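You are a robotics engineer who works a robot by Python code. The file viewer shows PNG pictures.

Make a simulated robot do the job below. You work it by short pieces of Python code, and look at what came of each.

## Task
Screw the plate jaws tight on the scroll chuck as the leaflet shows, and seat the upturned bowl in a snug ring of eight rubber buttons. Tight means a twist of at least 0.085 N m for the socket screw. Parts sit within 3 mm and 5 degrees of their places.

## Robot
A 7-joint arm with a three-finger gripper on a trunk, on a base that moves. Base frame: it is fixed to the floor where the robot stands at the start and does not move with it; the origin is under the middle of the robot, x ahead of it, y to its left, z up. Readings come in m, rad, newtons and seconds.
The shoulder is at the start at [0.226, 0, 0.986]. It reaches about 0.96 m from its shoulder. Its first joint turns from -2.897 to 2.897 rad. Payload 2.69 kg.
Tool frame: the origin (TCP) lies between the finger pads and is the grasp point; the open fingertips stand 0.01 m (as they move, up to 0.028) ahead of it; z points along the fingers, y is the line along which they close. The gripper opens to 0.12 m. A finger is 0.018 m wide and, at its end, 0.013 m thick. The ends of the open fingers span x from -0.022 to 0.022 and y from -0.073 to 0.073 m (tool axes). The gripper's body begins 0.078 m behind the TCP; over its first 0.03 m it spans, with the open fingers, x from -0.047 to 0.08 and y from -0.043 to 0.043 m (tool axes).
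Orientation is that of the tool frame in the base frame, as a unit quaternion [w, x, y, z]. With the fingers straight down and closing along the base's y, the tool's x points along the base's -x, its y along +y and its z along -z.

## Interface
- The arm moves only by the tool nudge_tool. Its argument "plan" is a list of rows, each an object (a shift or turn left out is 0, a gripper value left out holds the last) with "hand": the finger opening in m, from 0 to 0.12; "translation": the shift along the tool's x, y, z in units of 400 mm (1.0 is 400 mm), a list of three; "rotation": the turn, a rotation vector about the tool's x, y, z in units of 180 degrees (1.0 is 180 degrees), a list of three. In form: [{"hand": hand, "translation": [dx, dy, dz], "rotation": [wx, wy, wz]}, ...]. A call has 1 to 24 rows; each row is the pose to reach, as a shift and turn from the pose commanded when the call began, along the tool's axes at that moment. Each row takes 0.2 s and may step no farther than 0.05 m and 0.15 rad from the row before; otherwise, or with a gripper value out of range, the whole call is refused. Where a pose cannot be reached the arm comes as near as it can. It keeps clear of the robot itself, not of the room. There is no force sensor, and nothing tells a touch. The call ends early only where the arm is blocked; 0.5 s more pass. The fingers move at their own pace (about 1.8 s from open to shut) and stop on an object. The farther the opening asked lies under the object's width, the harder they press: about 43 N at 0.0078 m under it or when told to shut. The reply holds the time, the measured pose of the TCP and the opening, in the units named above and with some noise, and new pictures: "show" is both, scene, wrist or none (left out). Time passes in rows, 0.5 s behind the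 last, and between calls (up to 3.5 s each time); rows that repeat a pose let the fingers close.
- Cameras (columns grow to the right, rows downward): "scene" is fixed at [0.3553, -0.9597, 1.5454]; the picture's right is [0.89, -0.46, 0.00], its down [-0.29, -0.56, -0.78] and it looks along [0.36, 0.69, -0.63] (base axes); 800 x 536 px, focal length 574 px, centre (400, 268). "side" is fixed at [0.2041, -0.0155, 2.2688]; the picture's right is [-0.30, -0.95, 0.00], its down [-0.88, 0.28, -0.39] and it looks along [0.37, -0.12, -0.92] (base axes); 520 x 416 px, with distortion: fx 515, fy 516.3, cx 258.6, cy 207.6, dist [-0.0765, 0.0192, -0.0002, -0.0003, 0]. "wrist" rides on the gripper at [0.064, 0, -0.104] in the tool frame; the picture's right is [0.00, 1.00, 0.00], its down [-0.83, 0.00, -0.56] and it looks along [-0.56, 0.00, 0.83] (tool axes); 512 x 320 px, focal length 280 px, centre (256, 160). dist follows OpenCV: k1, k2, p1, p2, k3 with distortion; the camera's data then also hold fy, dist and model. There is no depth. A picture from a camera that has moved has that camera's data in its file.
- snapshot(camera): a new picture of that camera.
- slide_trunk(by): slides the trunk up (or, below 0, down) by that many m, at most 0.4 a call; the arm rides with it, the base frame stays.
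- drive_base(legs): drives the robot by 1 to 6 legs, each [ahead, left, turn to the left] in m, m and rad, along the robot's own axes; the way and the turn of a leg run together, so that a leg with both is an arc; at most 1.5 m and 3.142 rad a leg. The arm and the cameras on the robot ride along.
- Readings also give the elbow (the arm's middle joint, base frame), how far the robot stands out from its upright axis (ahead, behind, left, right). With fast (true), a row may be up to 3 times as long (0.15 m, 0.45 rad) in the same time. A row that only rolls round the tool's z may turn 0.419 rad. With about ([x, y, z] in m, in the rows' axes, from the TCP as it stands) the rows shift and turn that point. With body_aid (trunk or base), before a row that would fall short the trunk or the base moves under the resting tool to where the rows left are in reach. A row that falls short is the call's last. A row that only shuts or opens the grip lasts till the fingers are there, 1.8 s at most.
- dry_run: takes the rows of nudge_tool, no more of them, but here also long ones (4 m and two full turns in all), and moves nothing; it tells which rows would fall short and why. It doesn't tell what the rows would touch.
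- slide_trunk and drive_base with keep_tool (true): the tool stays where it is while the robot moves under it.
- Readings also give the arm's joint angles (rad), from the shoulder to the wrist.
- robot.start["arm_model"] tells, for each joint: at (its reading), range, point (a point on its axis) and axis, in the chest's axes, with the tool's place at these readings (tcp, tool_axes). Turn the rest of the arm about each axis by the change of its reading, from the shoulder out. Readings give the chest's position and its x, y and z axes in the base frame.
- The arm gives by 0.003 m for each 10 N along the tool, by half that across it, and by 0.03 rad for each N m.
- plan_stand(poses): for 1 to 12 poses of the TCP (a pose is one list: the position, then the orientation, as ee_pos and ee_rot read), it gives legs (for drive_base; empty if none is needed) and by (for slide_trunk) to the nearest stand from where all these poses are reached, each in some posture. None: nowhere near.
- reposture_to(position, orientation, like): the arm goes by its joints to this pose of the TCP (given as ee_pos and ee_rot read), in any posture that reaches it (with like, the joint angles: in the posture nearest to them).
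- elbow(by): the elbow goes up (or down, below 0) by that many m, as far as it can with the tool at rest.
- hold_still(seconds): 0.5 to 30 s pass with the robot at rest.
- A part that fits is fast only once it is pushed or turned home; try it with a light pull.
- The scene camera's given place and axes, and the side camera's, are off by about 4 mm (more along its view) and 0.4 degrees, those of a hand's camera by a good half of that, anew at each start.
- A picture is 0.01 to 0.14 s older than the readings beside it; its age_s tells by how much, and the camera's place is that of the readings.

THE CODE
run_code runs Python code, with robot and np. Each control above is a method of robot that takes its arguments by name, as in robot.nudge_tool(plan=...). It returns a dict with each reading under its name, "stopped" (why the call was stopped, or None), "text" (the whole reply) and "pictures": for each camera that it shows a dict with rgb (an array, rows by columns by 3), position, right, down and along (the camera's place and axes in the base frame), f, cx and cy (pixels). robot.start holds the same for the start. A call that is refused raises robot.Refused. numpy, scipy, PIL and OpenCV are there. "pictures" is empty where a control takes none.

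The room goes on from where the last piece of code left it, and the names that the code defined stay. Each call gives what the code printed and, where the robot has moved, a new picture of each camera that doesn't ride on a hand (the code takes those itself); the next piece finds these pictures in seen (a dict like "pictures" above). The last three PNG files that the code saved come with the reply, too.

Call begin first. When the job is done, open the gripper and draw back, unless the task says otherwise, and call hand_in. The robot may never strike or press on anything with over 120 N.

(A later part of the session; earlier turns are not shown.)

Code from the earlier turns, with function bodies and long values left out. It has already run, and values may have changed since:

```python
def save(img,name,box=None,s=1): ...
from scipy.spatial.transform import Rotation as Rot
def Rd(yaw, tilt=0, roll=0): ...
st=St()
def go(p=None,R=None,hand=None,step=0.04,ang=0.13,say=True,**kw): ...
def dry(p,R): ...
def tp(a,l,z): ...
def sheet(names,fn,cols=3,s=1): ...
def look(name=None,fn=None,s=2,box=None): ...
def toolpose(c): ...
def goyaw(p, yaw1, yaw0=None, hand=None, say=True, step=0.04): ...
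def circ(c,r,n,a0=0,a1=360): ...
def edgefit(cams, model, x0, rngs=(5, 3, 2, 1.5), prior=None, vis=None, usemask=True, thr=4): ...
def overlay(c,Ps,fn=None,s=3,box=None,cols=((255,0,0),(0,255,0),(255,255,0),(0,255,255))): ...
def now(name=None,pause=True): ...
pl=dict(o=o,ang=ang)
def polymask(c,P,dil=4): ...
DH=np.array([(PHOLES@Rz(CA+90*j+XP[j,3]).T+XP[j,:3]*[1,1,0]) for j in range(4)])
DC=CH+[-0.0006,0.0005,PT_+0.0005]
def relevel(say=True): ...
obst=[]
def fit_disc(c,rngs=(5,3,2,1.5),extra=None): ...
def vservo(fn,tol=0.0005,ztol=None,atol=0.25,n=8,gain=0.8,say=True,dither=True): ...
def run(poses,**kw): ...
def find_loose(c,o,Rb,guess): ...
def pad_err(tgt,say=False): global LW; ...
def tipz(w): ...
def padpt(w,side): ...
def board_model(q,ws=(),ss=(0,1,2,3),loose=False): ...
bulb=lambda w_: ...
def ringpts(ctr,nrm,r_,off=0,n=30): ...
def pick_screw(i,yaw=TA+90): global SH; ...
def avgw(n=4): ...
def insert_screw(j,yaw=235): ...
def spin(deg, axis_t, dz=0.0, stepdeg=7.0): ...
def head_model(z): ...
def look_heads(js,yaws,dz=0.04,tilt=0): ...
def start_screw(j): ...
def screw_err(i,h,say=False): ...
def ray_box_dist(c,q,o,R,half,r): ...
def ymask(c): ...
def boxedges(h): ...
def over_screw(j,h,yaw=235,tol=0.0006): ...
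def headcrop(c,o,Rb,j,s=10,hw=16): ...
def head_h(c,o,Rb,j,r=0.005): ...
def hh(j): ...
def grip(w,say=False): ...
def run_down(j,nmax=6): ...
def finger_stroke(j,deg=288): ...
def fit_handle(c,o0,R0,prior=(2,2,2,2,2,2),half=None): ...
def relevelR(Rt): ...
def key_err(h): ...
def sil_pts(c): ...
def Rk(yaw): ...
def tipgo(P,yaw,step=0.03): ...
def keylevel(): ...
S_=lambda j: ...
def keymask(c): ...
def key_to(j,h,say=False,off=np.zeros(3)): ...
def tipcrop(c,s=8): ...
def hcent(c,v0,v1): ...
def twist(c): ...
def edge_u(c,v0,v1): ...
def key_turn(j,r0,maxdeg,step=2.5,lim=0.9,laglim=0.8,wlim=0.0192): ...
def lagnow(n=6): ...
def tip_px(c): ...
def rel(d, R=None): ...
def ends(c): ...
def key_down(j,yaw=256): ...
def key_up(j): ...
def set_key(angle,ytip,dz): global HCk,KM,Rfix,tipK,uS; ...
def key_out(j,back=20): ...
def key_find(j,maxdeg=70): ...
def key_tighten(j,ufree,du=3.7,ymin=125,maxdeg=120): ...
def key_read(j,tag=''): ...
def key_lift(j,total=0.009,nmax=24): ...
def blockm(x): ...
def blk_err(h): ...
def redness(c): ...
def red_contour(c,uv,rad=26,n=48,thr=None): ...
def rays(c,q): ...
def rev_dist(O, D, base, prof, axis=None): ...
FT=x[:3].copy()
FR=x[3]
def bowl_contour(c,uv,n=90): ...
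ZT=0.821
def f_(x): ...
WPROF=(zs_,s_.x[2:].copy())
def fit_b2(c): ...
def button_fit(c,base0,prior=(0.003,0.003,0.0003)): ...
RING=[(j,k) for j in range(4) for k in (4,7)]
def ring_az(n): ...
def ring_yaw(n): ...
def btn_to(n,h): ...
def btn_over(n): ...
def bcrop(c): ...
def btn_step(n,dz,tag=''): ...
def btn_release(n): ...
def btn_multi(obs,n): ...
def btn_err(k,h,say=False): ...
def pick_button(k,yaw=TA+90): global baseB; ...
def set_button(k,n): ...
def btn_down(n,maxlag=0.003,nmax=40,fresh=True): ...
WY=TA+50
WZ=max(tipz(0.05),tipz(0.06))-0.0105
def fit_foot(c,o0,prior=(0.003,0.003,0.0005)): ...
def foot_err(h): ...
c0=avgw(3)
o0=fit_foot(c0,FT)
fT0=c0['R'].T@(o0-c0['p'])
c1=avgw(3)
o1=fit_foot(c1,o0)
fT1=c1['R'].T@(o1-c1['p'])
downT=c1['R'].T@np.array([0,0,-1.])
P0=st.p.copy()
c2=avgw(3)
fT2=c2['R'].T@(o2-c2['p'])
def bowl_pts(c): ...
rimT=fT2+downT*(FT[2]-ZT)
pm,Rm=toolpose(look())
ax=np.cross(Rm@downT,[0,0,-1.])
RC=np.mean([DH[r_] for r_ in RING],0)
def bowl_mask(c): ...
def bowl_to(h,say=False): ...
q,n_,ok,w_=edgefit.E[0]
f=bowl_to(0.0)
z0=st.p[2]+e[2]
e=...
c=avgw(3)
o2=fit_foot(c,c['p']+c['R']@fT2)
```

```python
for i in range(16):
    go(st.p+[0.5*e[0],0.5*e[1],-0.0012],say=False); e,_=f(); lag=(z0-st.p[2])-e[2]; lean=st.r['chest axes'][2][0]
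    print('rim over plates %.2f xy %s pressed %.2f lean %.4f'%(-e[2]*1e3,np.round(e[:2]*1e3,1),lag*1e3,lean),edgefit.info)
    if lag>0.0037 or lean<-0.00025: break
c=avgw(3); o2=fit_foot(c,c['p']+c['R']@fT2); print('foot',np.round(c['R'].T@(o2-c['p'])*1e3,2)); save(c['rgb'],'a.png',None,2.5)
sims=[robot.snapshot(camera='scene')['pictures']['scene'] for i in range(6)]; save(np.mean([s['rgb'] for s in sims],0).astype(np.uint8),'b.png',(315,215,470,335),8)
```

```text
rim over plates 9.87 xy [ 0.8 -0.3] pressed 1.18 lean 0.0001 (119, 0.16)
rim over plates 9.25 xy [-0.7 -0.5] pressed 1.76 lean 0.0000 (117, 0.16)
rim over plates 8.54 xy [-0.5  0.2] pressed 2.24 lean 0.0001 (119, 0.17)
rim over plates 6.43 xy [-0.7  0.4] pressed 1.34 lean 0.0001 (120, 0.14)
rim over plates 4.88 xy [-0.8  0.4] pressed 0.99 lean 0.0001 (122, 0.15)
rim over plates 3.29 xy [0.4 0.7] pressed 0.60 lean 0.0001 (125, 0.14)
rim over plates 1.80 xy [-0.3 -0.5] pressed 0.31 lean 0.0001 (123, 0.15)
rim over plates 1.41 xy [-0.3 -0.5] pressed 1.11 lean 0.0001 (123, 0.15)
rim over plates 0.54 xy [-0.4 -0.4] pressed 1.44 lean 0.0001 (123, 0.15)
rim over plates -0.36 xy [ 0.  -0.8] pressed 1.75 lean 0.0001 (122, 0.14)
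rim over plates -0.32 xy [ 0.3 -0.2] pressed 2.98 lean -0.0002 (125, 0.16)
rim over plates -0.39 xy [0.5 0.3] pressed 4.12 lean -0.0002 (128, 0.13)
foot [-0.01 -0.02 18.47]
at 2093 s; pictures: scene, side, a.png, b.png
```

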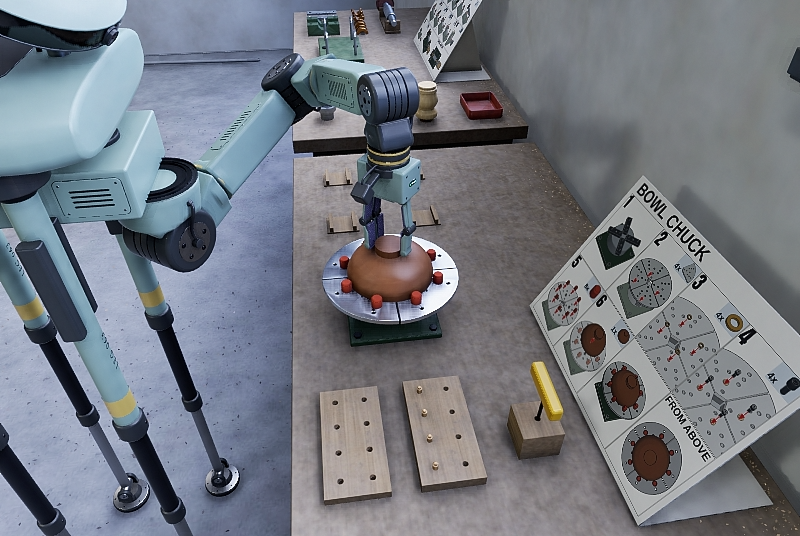

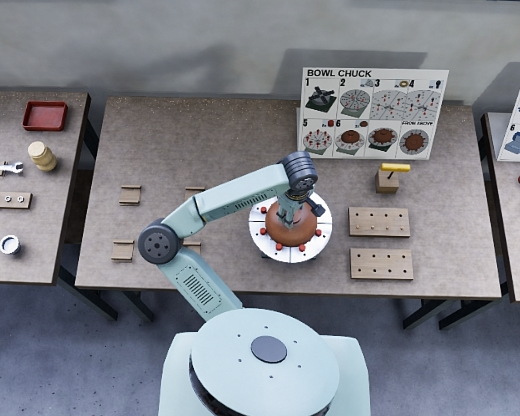

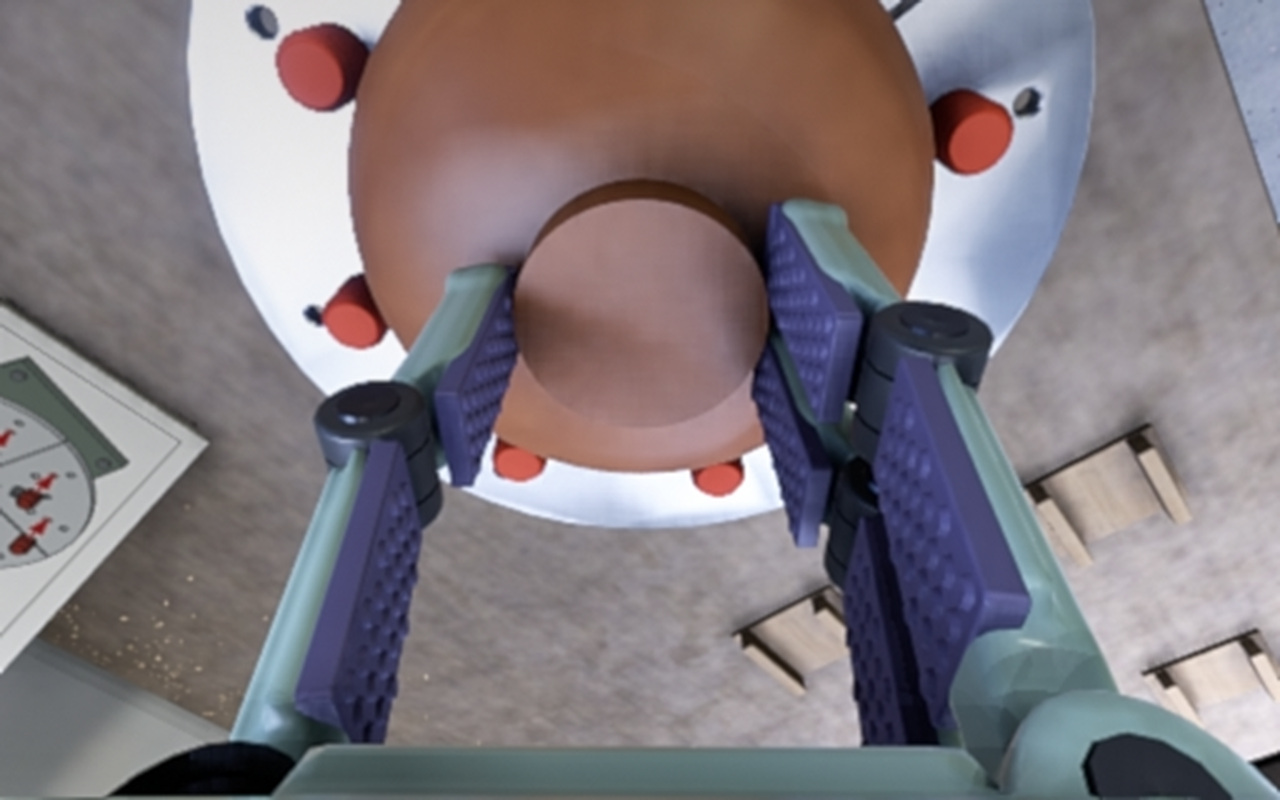

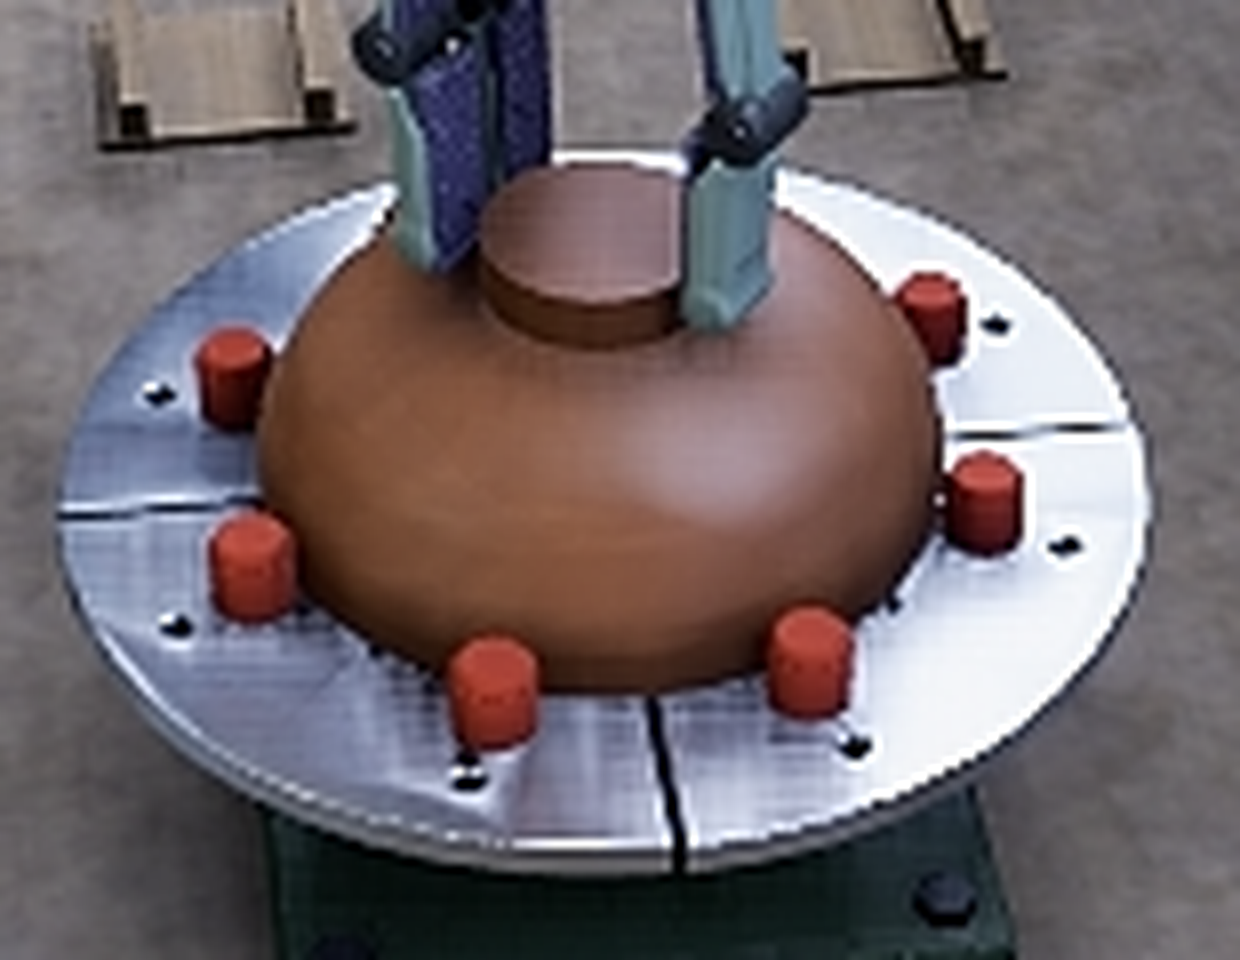

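```python
go(st.p+[0,0,0.0018],say=False); grip(0.047); grip(0.054); grip(0.07); go(st.p+[0,0,0.045],step=0.008,say=False)
obst.append((np.zeros(3),0.076,0.03)); obst.append((np.zeros(3),0.06,0.056)); FV=[]
for y in (-30,50,140,230):
    Rr=Rd(y); p_=np.r_[(DC+Rr[:,0]*0.045)[:2],1.035]; t_=dry(p_,Rr)
    if 'every row' not in t_: print(y,t_); continue
    goyaw(p_,y,hand=0.12,say=False); c=avgw(3); FV.append((c,*fit_disc(c))); print(y,np.round((FV[-1][1]-DC)*1e3,1),edgefit.info)
cams=[t[0] for t in FV]
x=edgefit(cams,lambda x,i: circ(FV[i][1]+x[:3],FR,60),[0,0,0.066],rngs=(5,3,2,1.5),thr=2); print('foot top against the disc centre, mm',np.round(x*1e3,2),edgefit.info,'(66.0 high on the table)')
sheet([c['rgb'] for c in cams],'a.png',2,1.55)
ims=[overlay(c,[np.concatenate([circ(o+R@DH[r_]+[0,0,0.015],0.0075,20)[0] for r_ in RING]),circ(o+R@RC+[0,0,0.066],FR,40)[0]],None,2.4,(96,0,416,260)) for c,o,R in FV]; sheet(ims,'b.png',2,1)
```

```text
-30 [-0.1 -0.2  0.1] (288, 0.21)
50 [-0.2 -0.6  0.9] (301, 0.23)
140 [0.7 0.  0.3] (287, 0.24)
230 [0.3 0.  0.3] (287, 0.19)
foot top against the disc centre, mm [-1.18 -0.93 65.89] (234, 0.08) (66.0 high on the table)
at 2109 s; pictures: scene, side, a.png, b.png
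```

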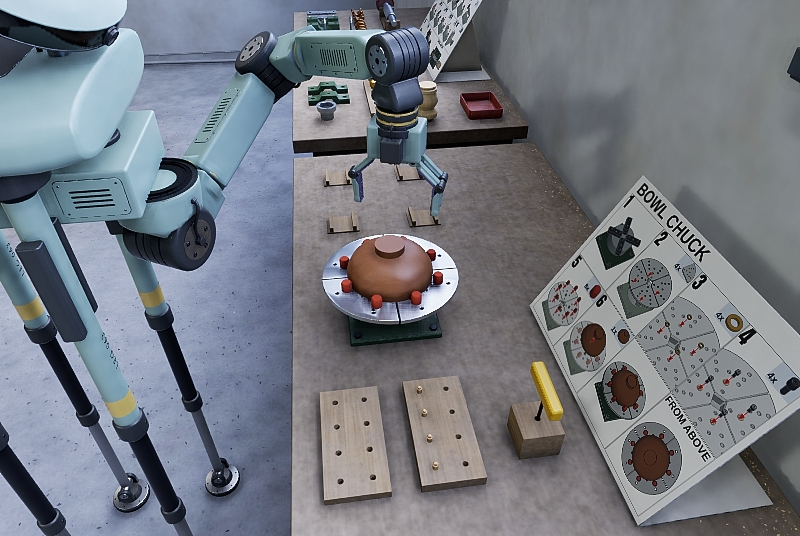

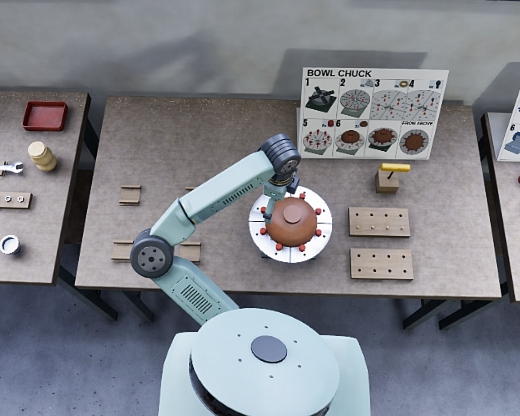

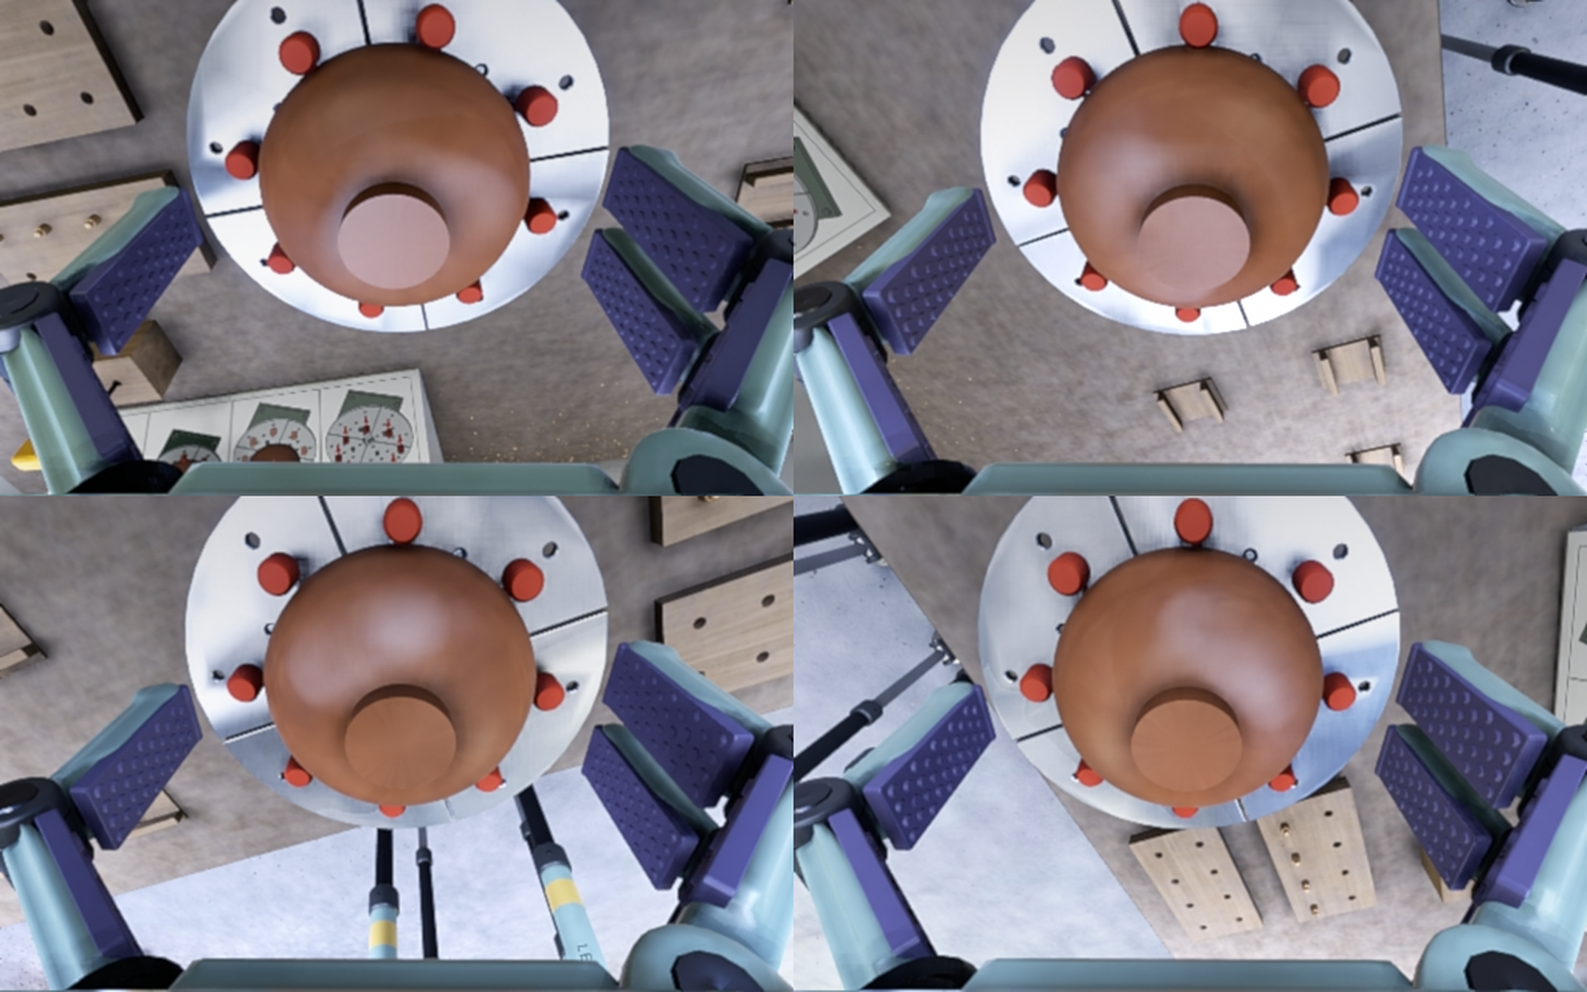

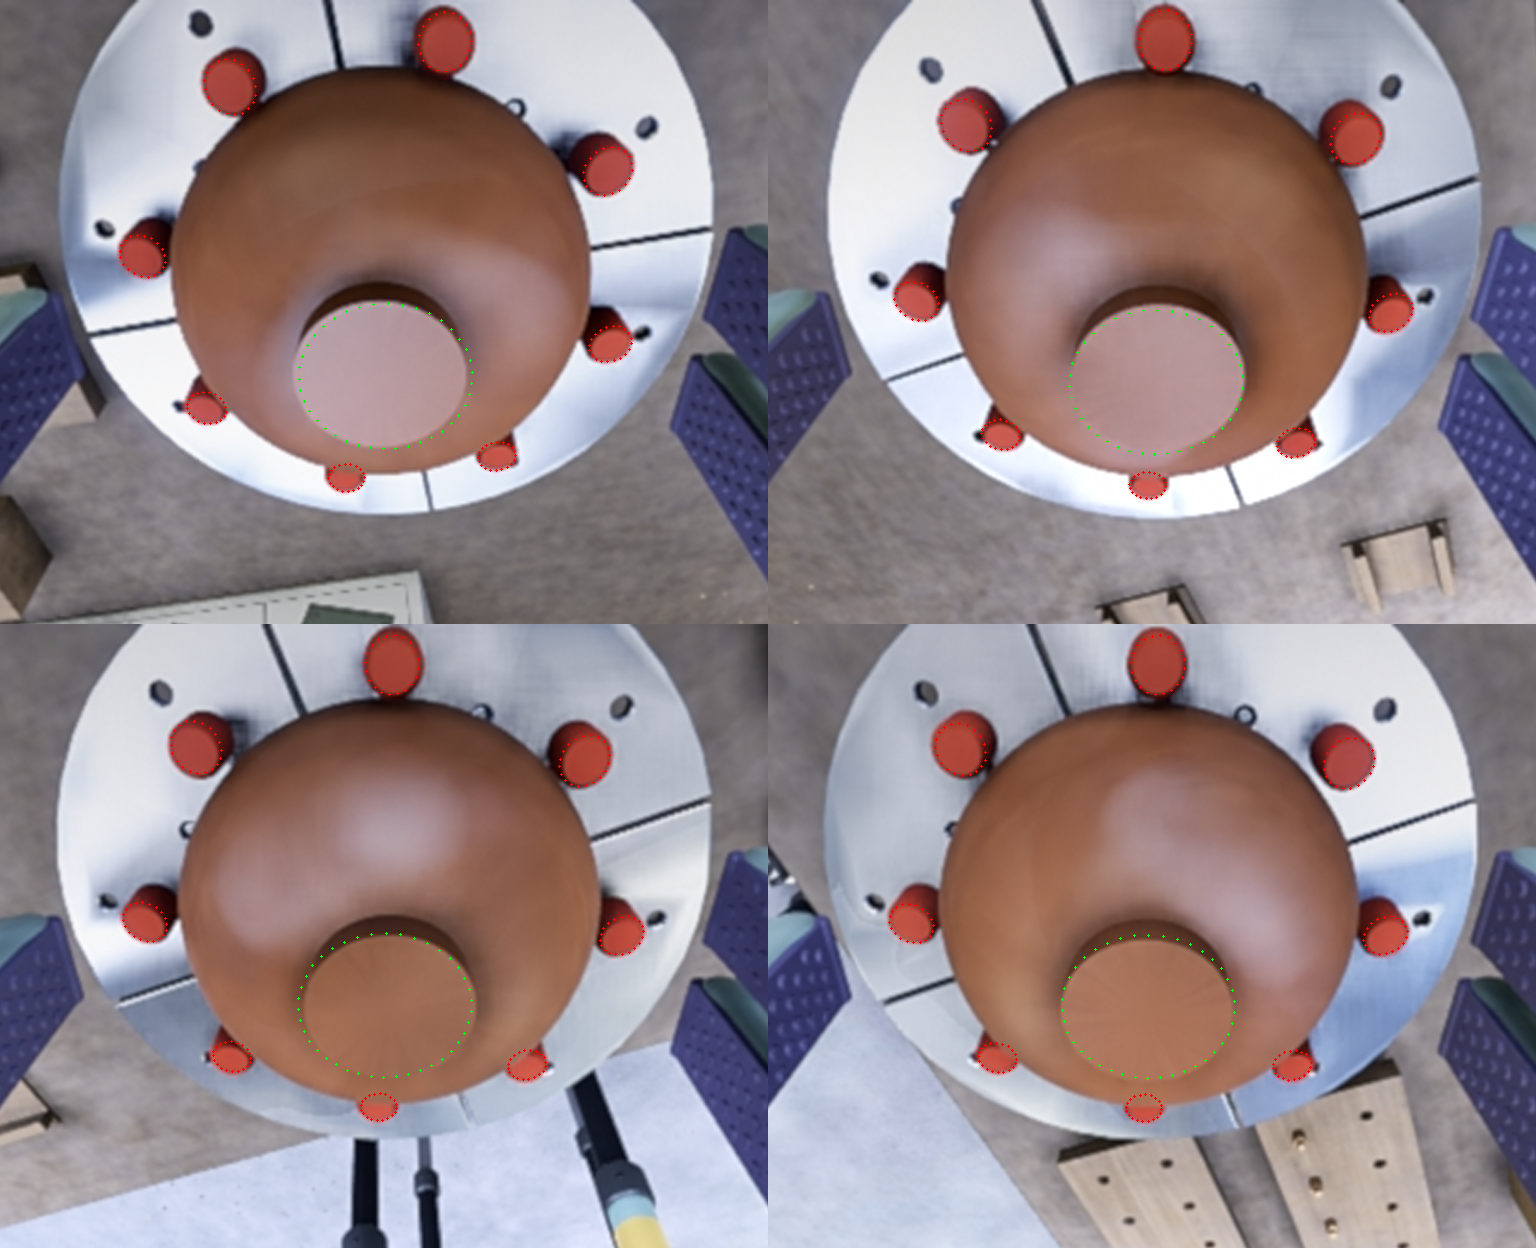

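```python
offB=np.r_[x[:2],0]-np.r_[RC[:2],0]; FT=DC+x[:3]; print(offB)
goyaw([*FT[:2],1.035],WY,hand=0.066,say=False); go([*FT[:2],FT[2]+WZ+0.02],step=0.01,say=False); relevel()
vservo(foot_err(WZ+0.016),tol=0.0008,ztol=0.0015); vservo(foot_err(WZ),tol=0.0004,ztol=0.0007,gain=0.6)
ob_save=list(obst); del obst[-2:]
c=avgw(3); o0=fit_foot(c,FT); fT0=c['R'].T@(o0-c['p']); rimT=fT0+c['R'].T@np.array([0,0,-0.066]); e0,_=bowl_to(0.0,True)()
bias=np.r_[(e0+offB)[:2],0]; print('bias of this view',np.round(bias*1e3,2))
grip(0.054); grip(0.046); grip(0.038,True); c=avgw(3); o1=fit_foot(c,o0); fT2=c['R'].T@(o1-c['p']); rimT=fT2+c['R'].T@np.array([0,0,-0.066]); print(np.round(fT0*1e3,2),np.round(fT2*1e3,2))
def bowl_c(h):
    def fn():
        e,_=bowl_to(h)(); return e-bias,0.
    return fn
go(st.p+[0,0,0.0035],step=0.0012,say=False)
vservo(bowl_c(0.002),tol=0.00035,ztol=0.001,gain=0.5,n=12,dither=False)
f=bowl_c(0.0); e,_=f(); z0=st.p[2]+e[2]
for i in range(8):
    go(st.p+[0.4*e[0]*(-e[2]>0.0004),0.4*e[1]*(-e[2]>0.0004),-0.0008],say=False); e,_=f(); lag=(z0-st.p[2])-e[2]; lean=st.r['chest axes'][2][0]
    print('rim over plates %.2f xy %s pressed %.2f lean %.4f'%(-e[2]*1e3,np.round(e[:2]*1e3,1),lag*1e3,lean))
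    if -e[2]<0.0004 and lag>0.0012: break
```

```text
[-0.0014 -0.0009  0.    ]
lean [-0.29 -0.18 -0.  ] -> [0.45 0.05 0.  ]
servo 1 left mm [-0.23  0.01 -1.28] deg 0.00 (72, 0.05)
servo 2 left mm [-0.29  0.22 -0.58] deg 0.00 (71, 0.05)
err [1.19 0.73 0.25] disc [ 0.8 -0.1 -0.2] (124, 0.16)
bias of this view [-0.18 -0.22  0.  ]
t 2120.5 p [ 0.6887 -0.2656  0.995 ] yaw 31.21 err mm [ 2.5  0.5 -0.9] deg [-0.24  0.13  0.11] w 0.0494 q [-0.913, 1.868, 1.052, 2.028, 1.056, 1.862, 0.991]
[ 0.01  0.66 19.22] [-0.08  0.   19.51]
servo 6 left mm [0.18 0.32 0.6 ] deg 0.00 (130, 0.15)
rim over plates 0.60 xy [0.6 0.1] pressed 0.01 lean 0.0001
rim over plates 0.01 xy [0.4 0.3] pressed 0.22 lean 0.0001
rim over plates -0.51 xy [0.9 1.2] pressed 0.49 lean 0.0000
rim over plates -0.56 xy [0.2 1.2] pressed 1.24 lean -0.0002
at 2127 s; pictures: scene, side
```

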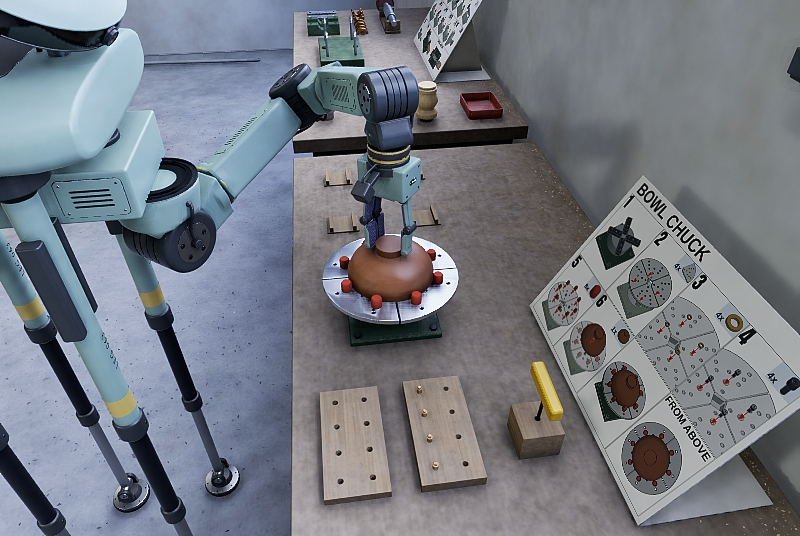

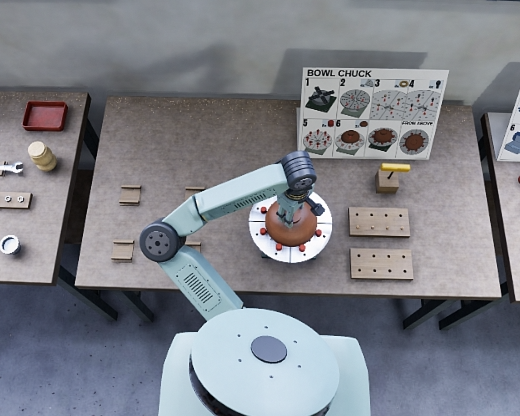

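```python
go(st.p+[0,0,0.0005],say=False)
for i in range(10):
    e,_=f(); print(np.round(e*1e3,2),st.r['chest axes'][2][0])
    if np.linalg.norm(e[:2])<0.00045: break
    go(st.p+[0.45*e[0],0.45*e[1],0],say=False)
grip(0.047); grip(0.054); grip(0.07); go(st.p+[0,0,0.045],step=0.008,say=False)
obst[:]=ob_save; FV=[]
for y in (-30,50,140,230):
    Rr=Rd(y); p_=np.r_[(DC+Rr[:,0]*0.045)[:2],1.035]
    goyaw(p_,y,hand=0.12,say=False); c=avgw(3); FV.append((c,*fit_disc(c)))
cams=[t[0] for t in FV]
x=edgefit(cams,lambda x,i: circ(FV[i][1]+x[:3],FR,60),[0,0,0.066],rngs=(5,3,2,1.5),thr=2); print('foot top against the ring centre, mm',np.round((x-np.r_[RC[:2],0])*1e3,2),edgefit.info)
ims=[overlay(c,[np.concatenate([circ(o+R@DH[r_]+[0,0,0.015],0.0075,20)[0] for r_ in RING]),circ(o+R@RC+[0,0,0.066],FR,40)[0]],None,2.4,(96,0,416,260)) for c,o,R in FV]; sheet(ims,'b.png',2,1)
```

```text
[0.17 1.22 0.56] -0.0002
[0.15 1.19 0.54] -0.0002
[0.09 0.42 0.52] -0.0002
foot top against the ring centre, mm [-0.07 -0.07 65.93] (231, 0.1)
at 2144 s; pictures: scene, side, b.png
```

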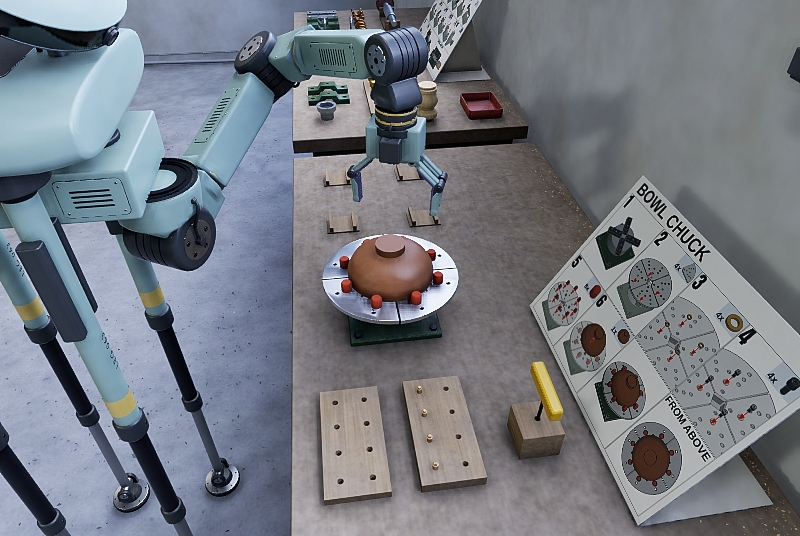

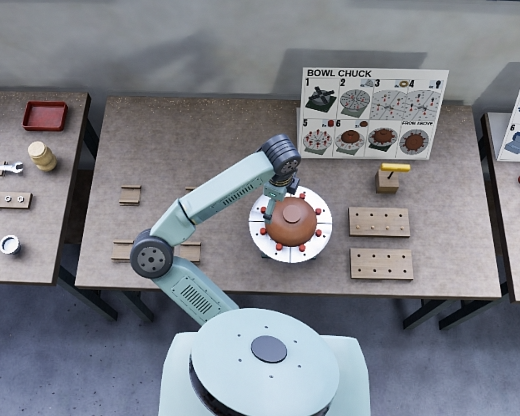

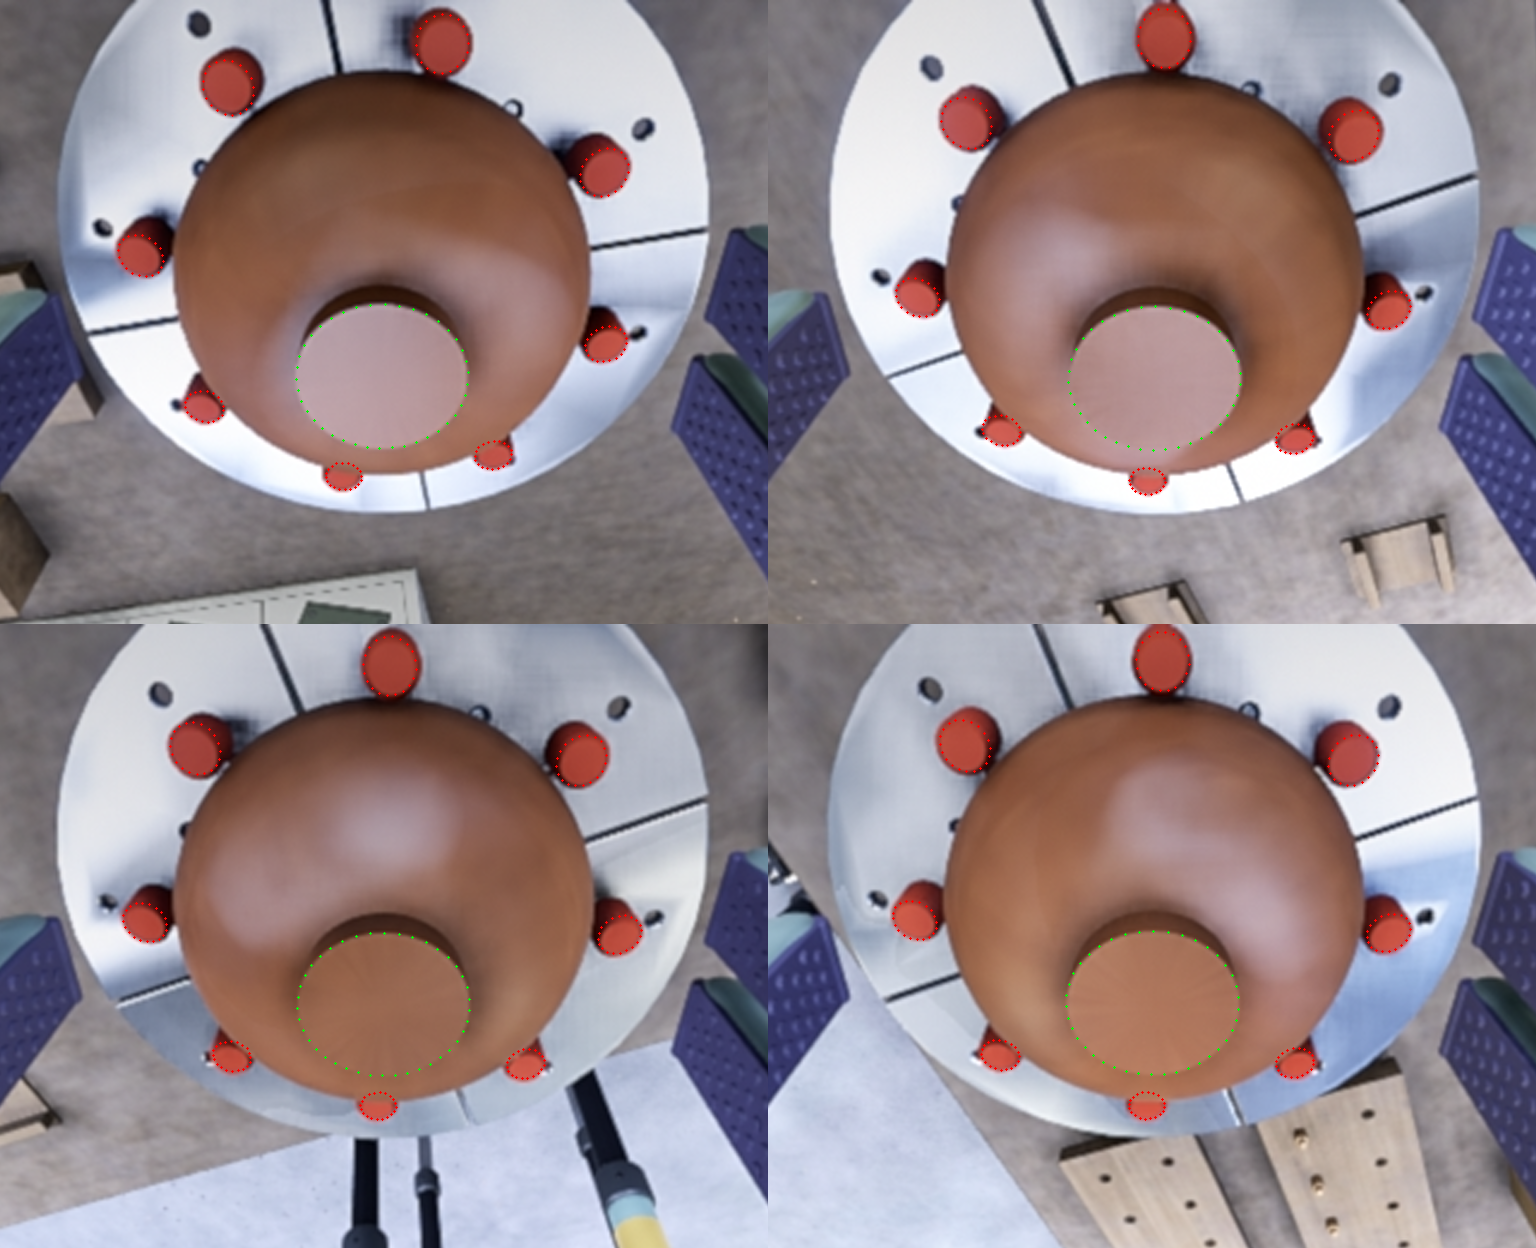

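```python
p_=tp(0.66,0.24,1.07); print(dry(p_,Rd(160)))
go([*st.p[:2],1.06],say=False); goyaw(p_,160,hand=0.12)
robot.hold_still(seconds=5)
sc=robot.snapshot(camera='scene')['pictures']['scene']['rgb']; sd=robot.snapshot(camera='side')['pictures']['side']['rgb']
sheet([robot.start['pictures']['scene']['rgb'],sc],'a.png',2,1); sheet([robot.start['pictures']['side']['rgb'],sd],'b.png',2,1.5)
```

```text
every row is in reach
t 2146.6 p [0.702  0.0114 1.0679] yaw 159.85 err mm [-0.2 -1.9 -2.1] deg [-0.25 -0.07 -0.15] w 0.1199 q [-1.672, 1.92, 0.901, 1.922, 0.953, 2.012, -0.496]
at 2152 s; pictures: scene, side, a.png, b.png
```

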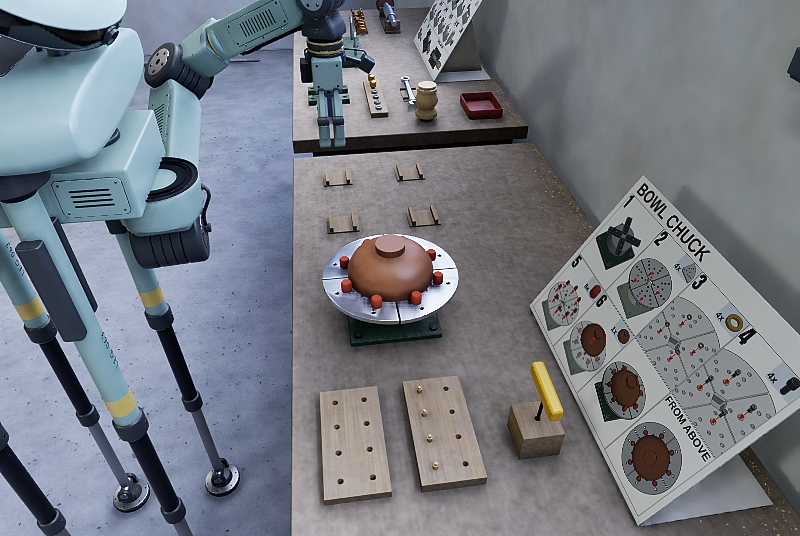

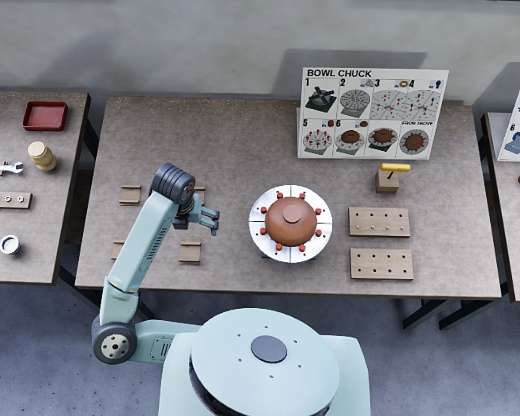

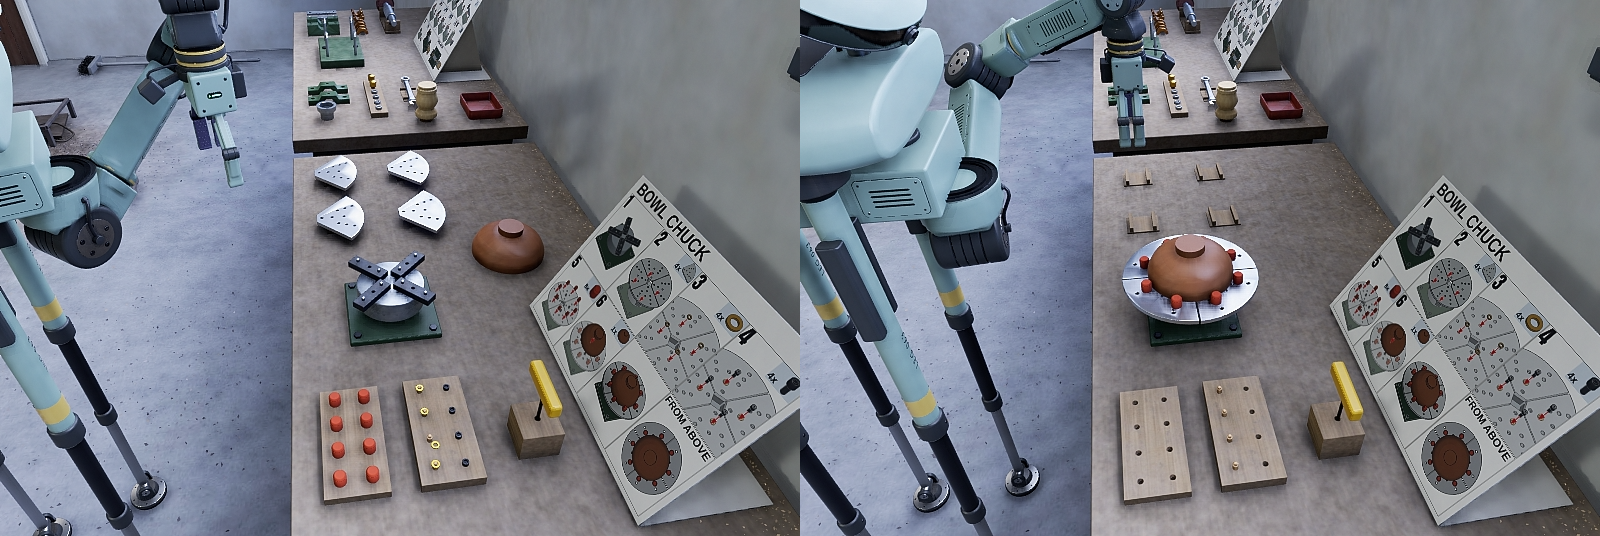

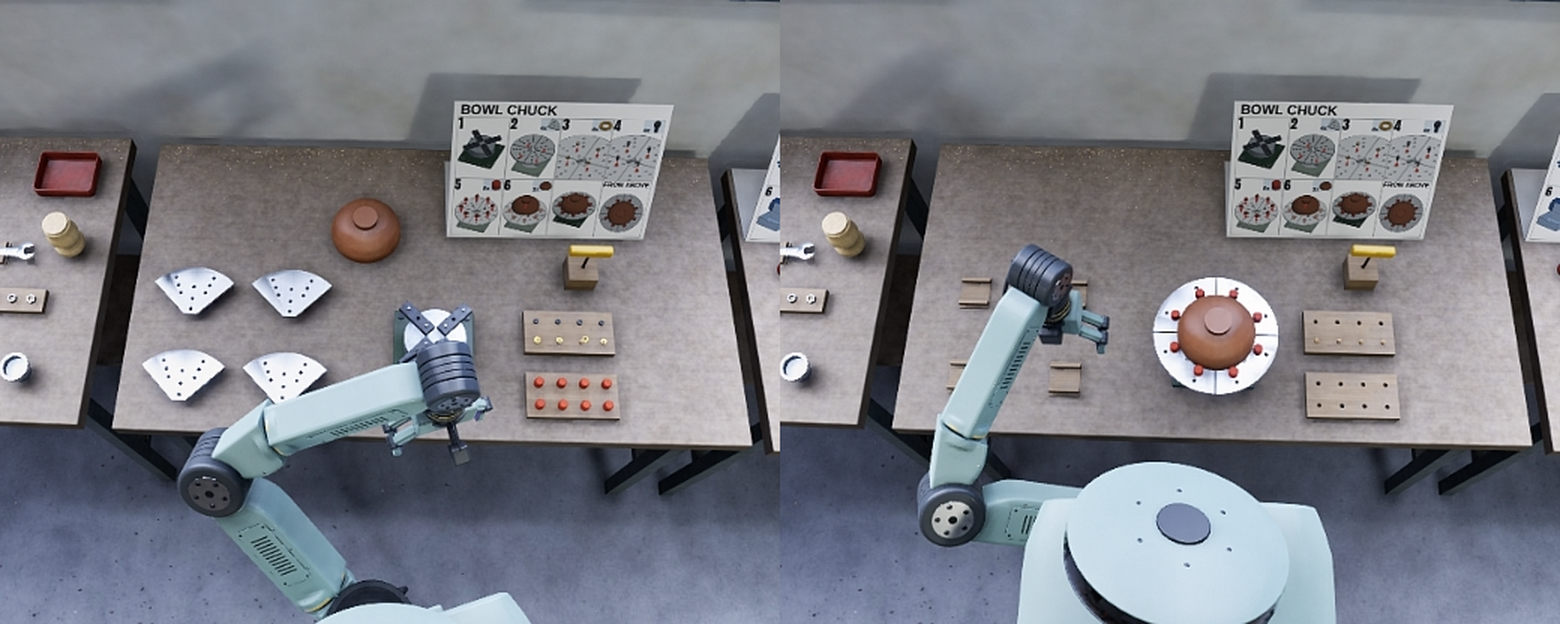

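Request:
hand_in()

```text
Handed in.
```

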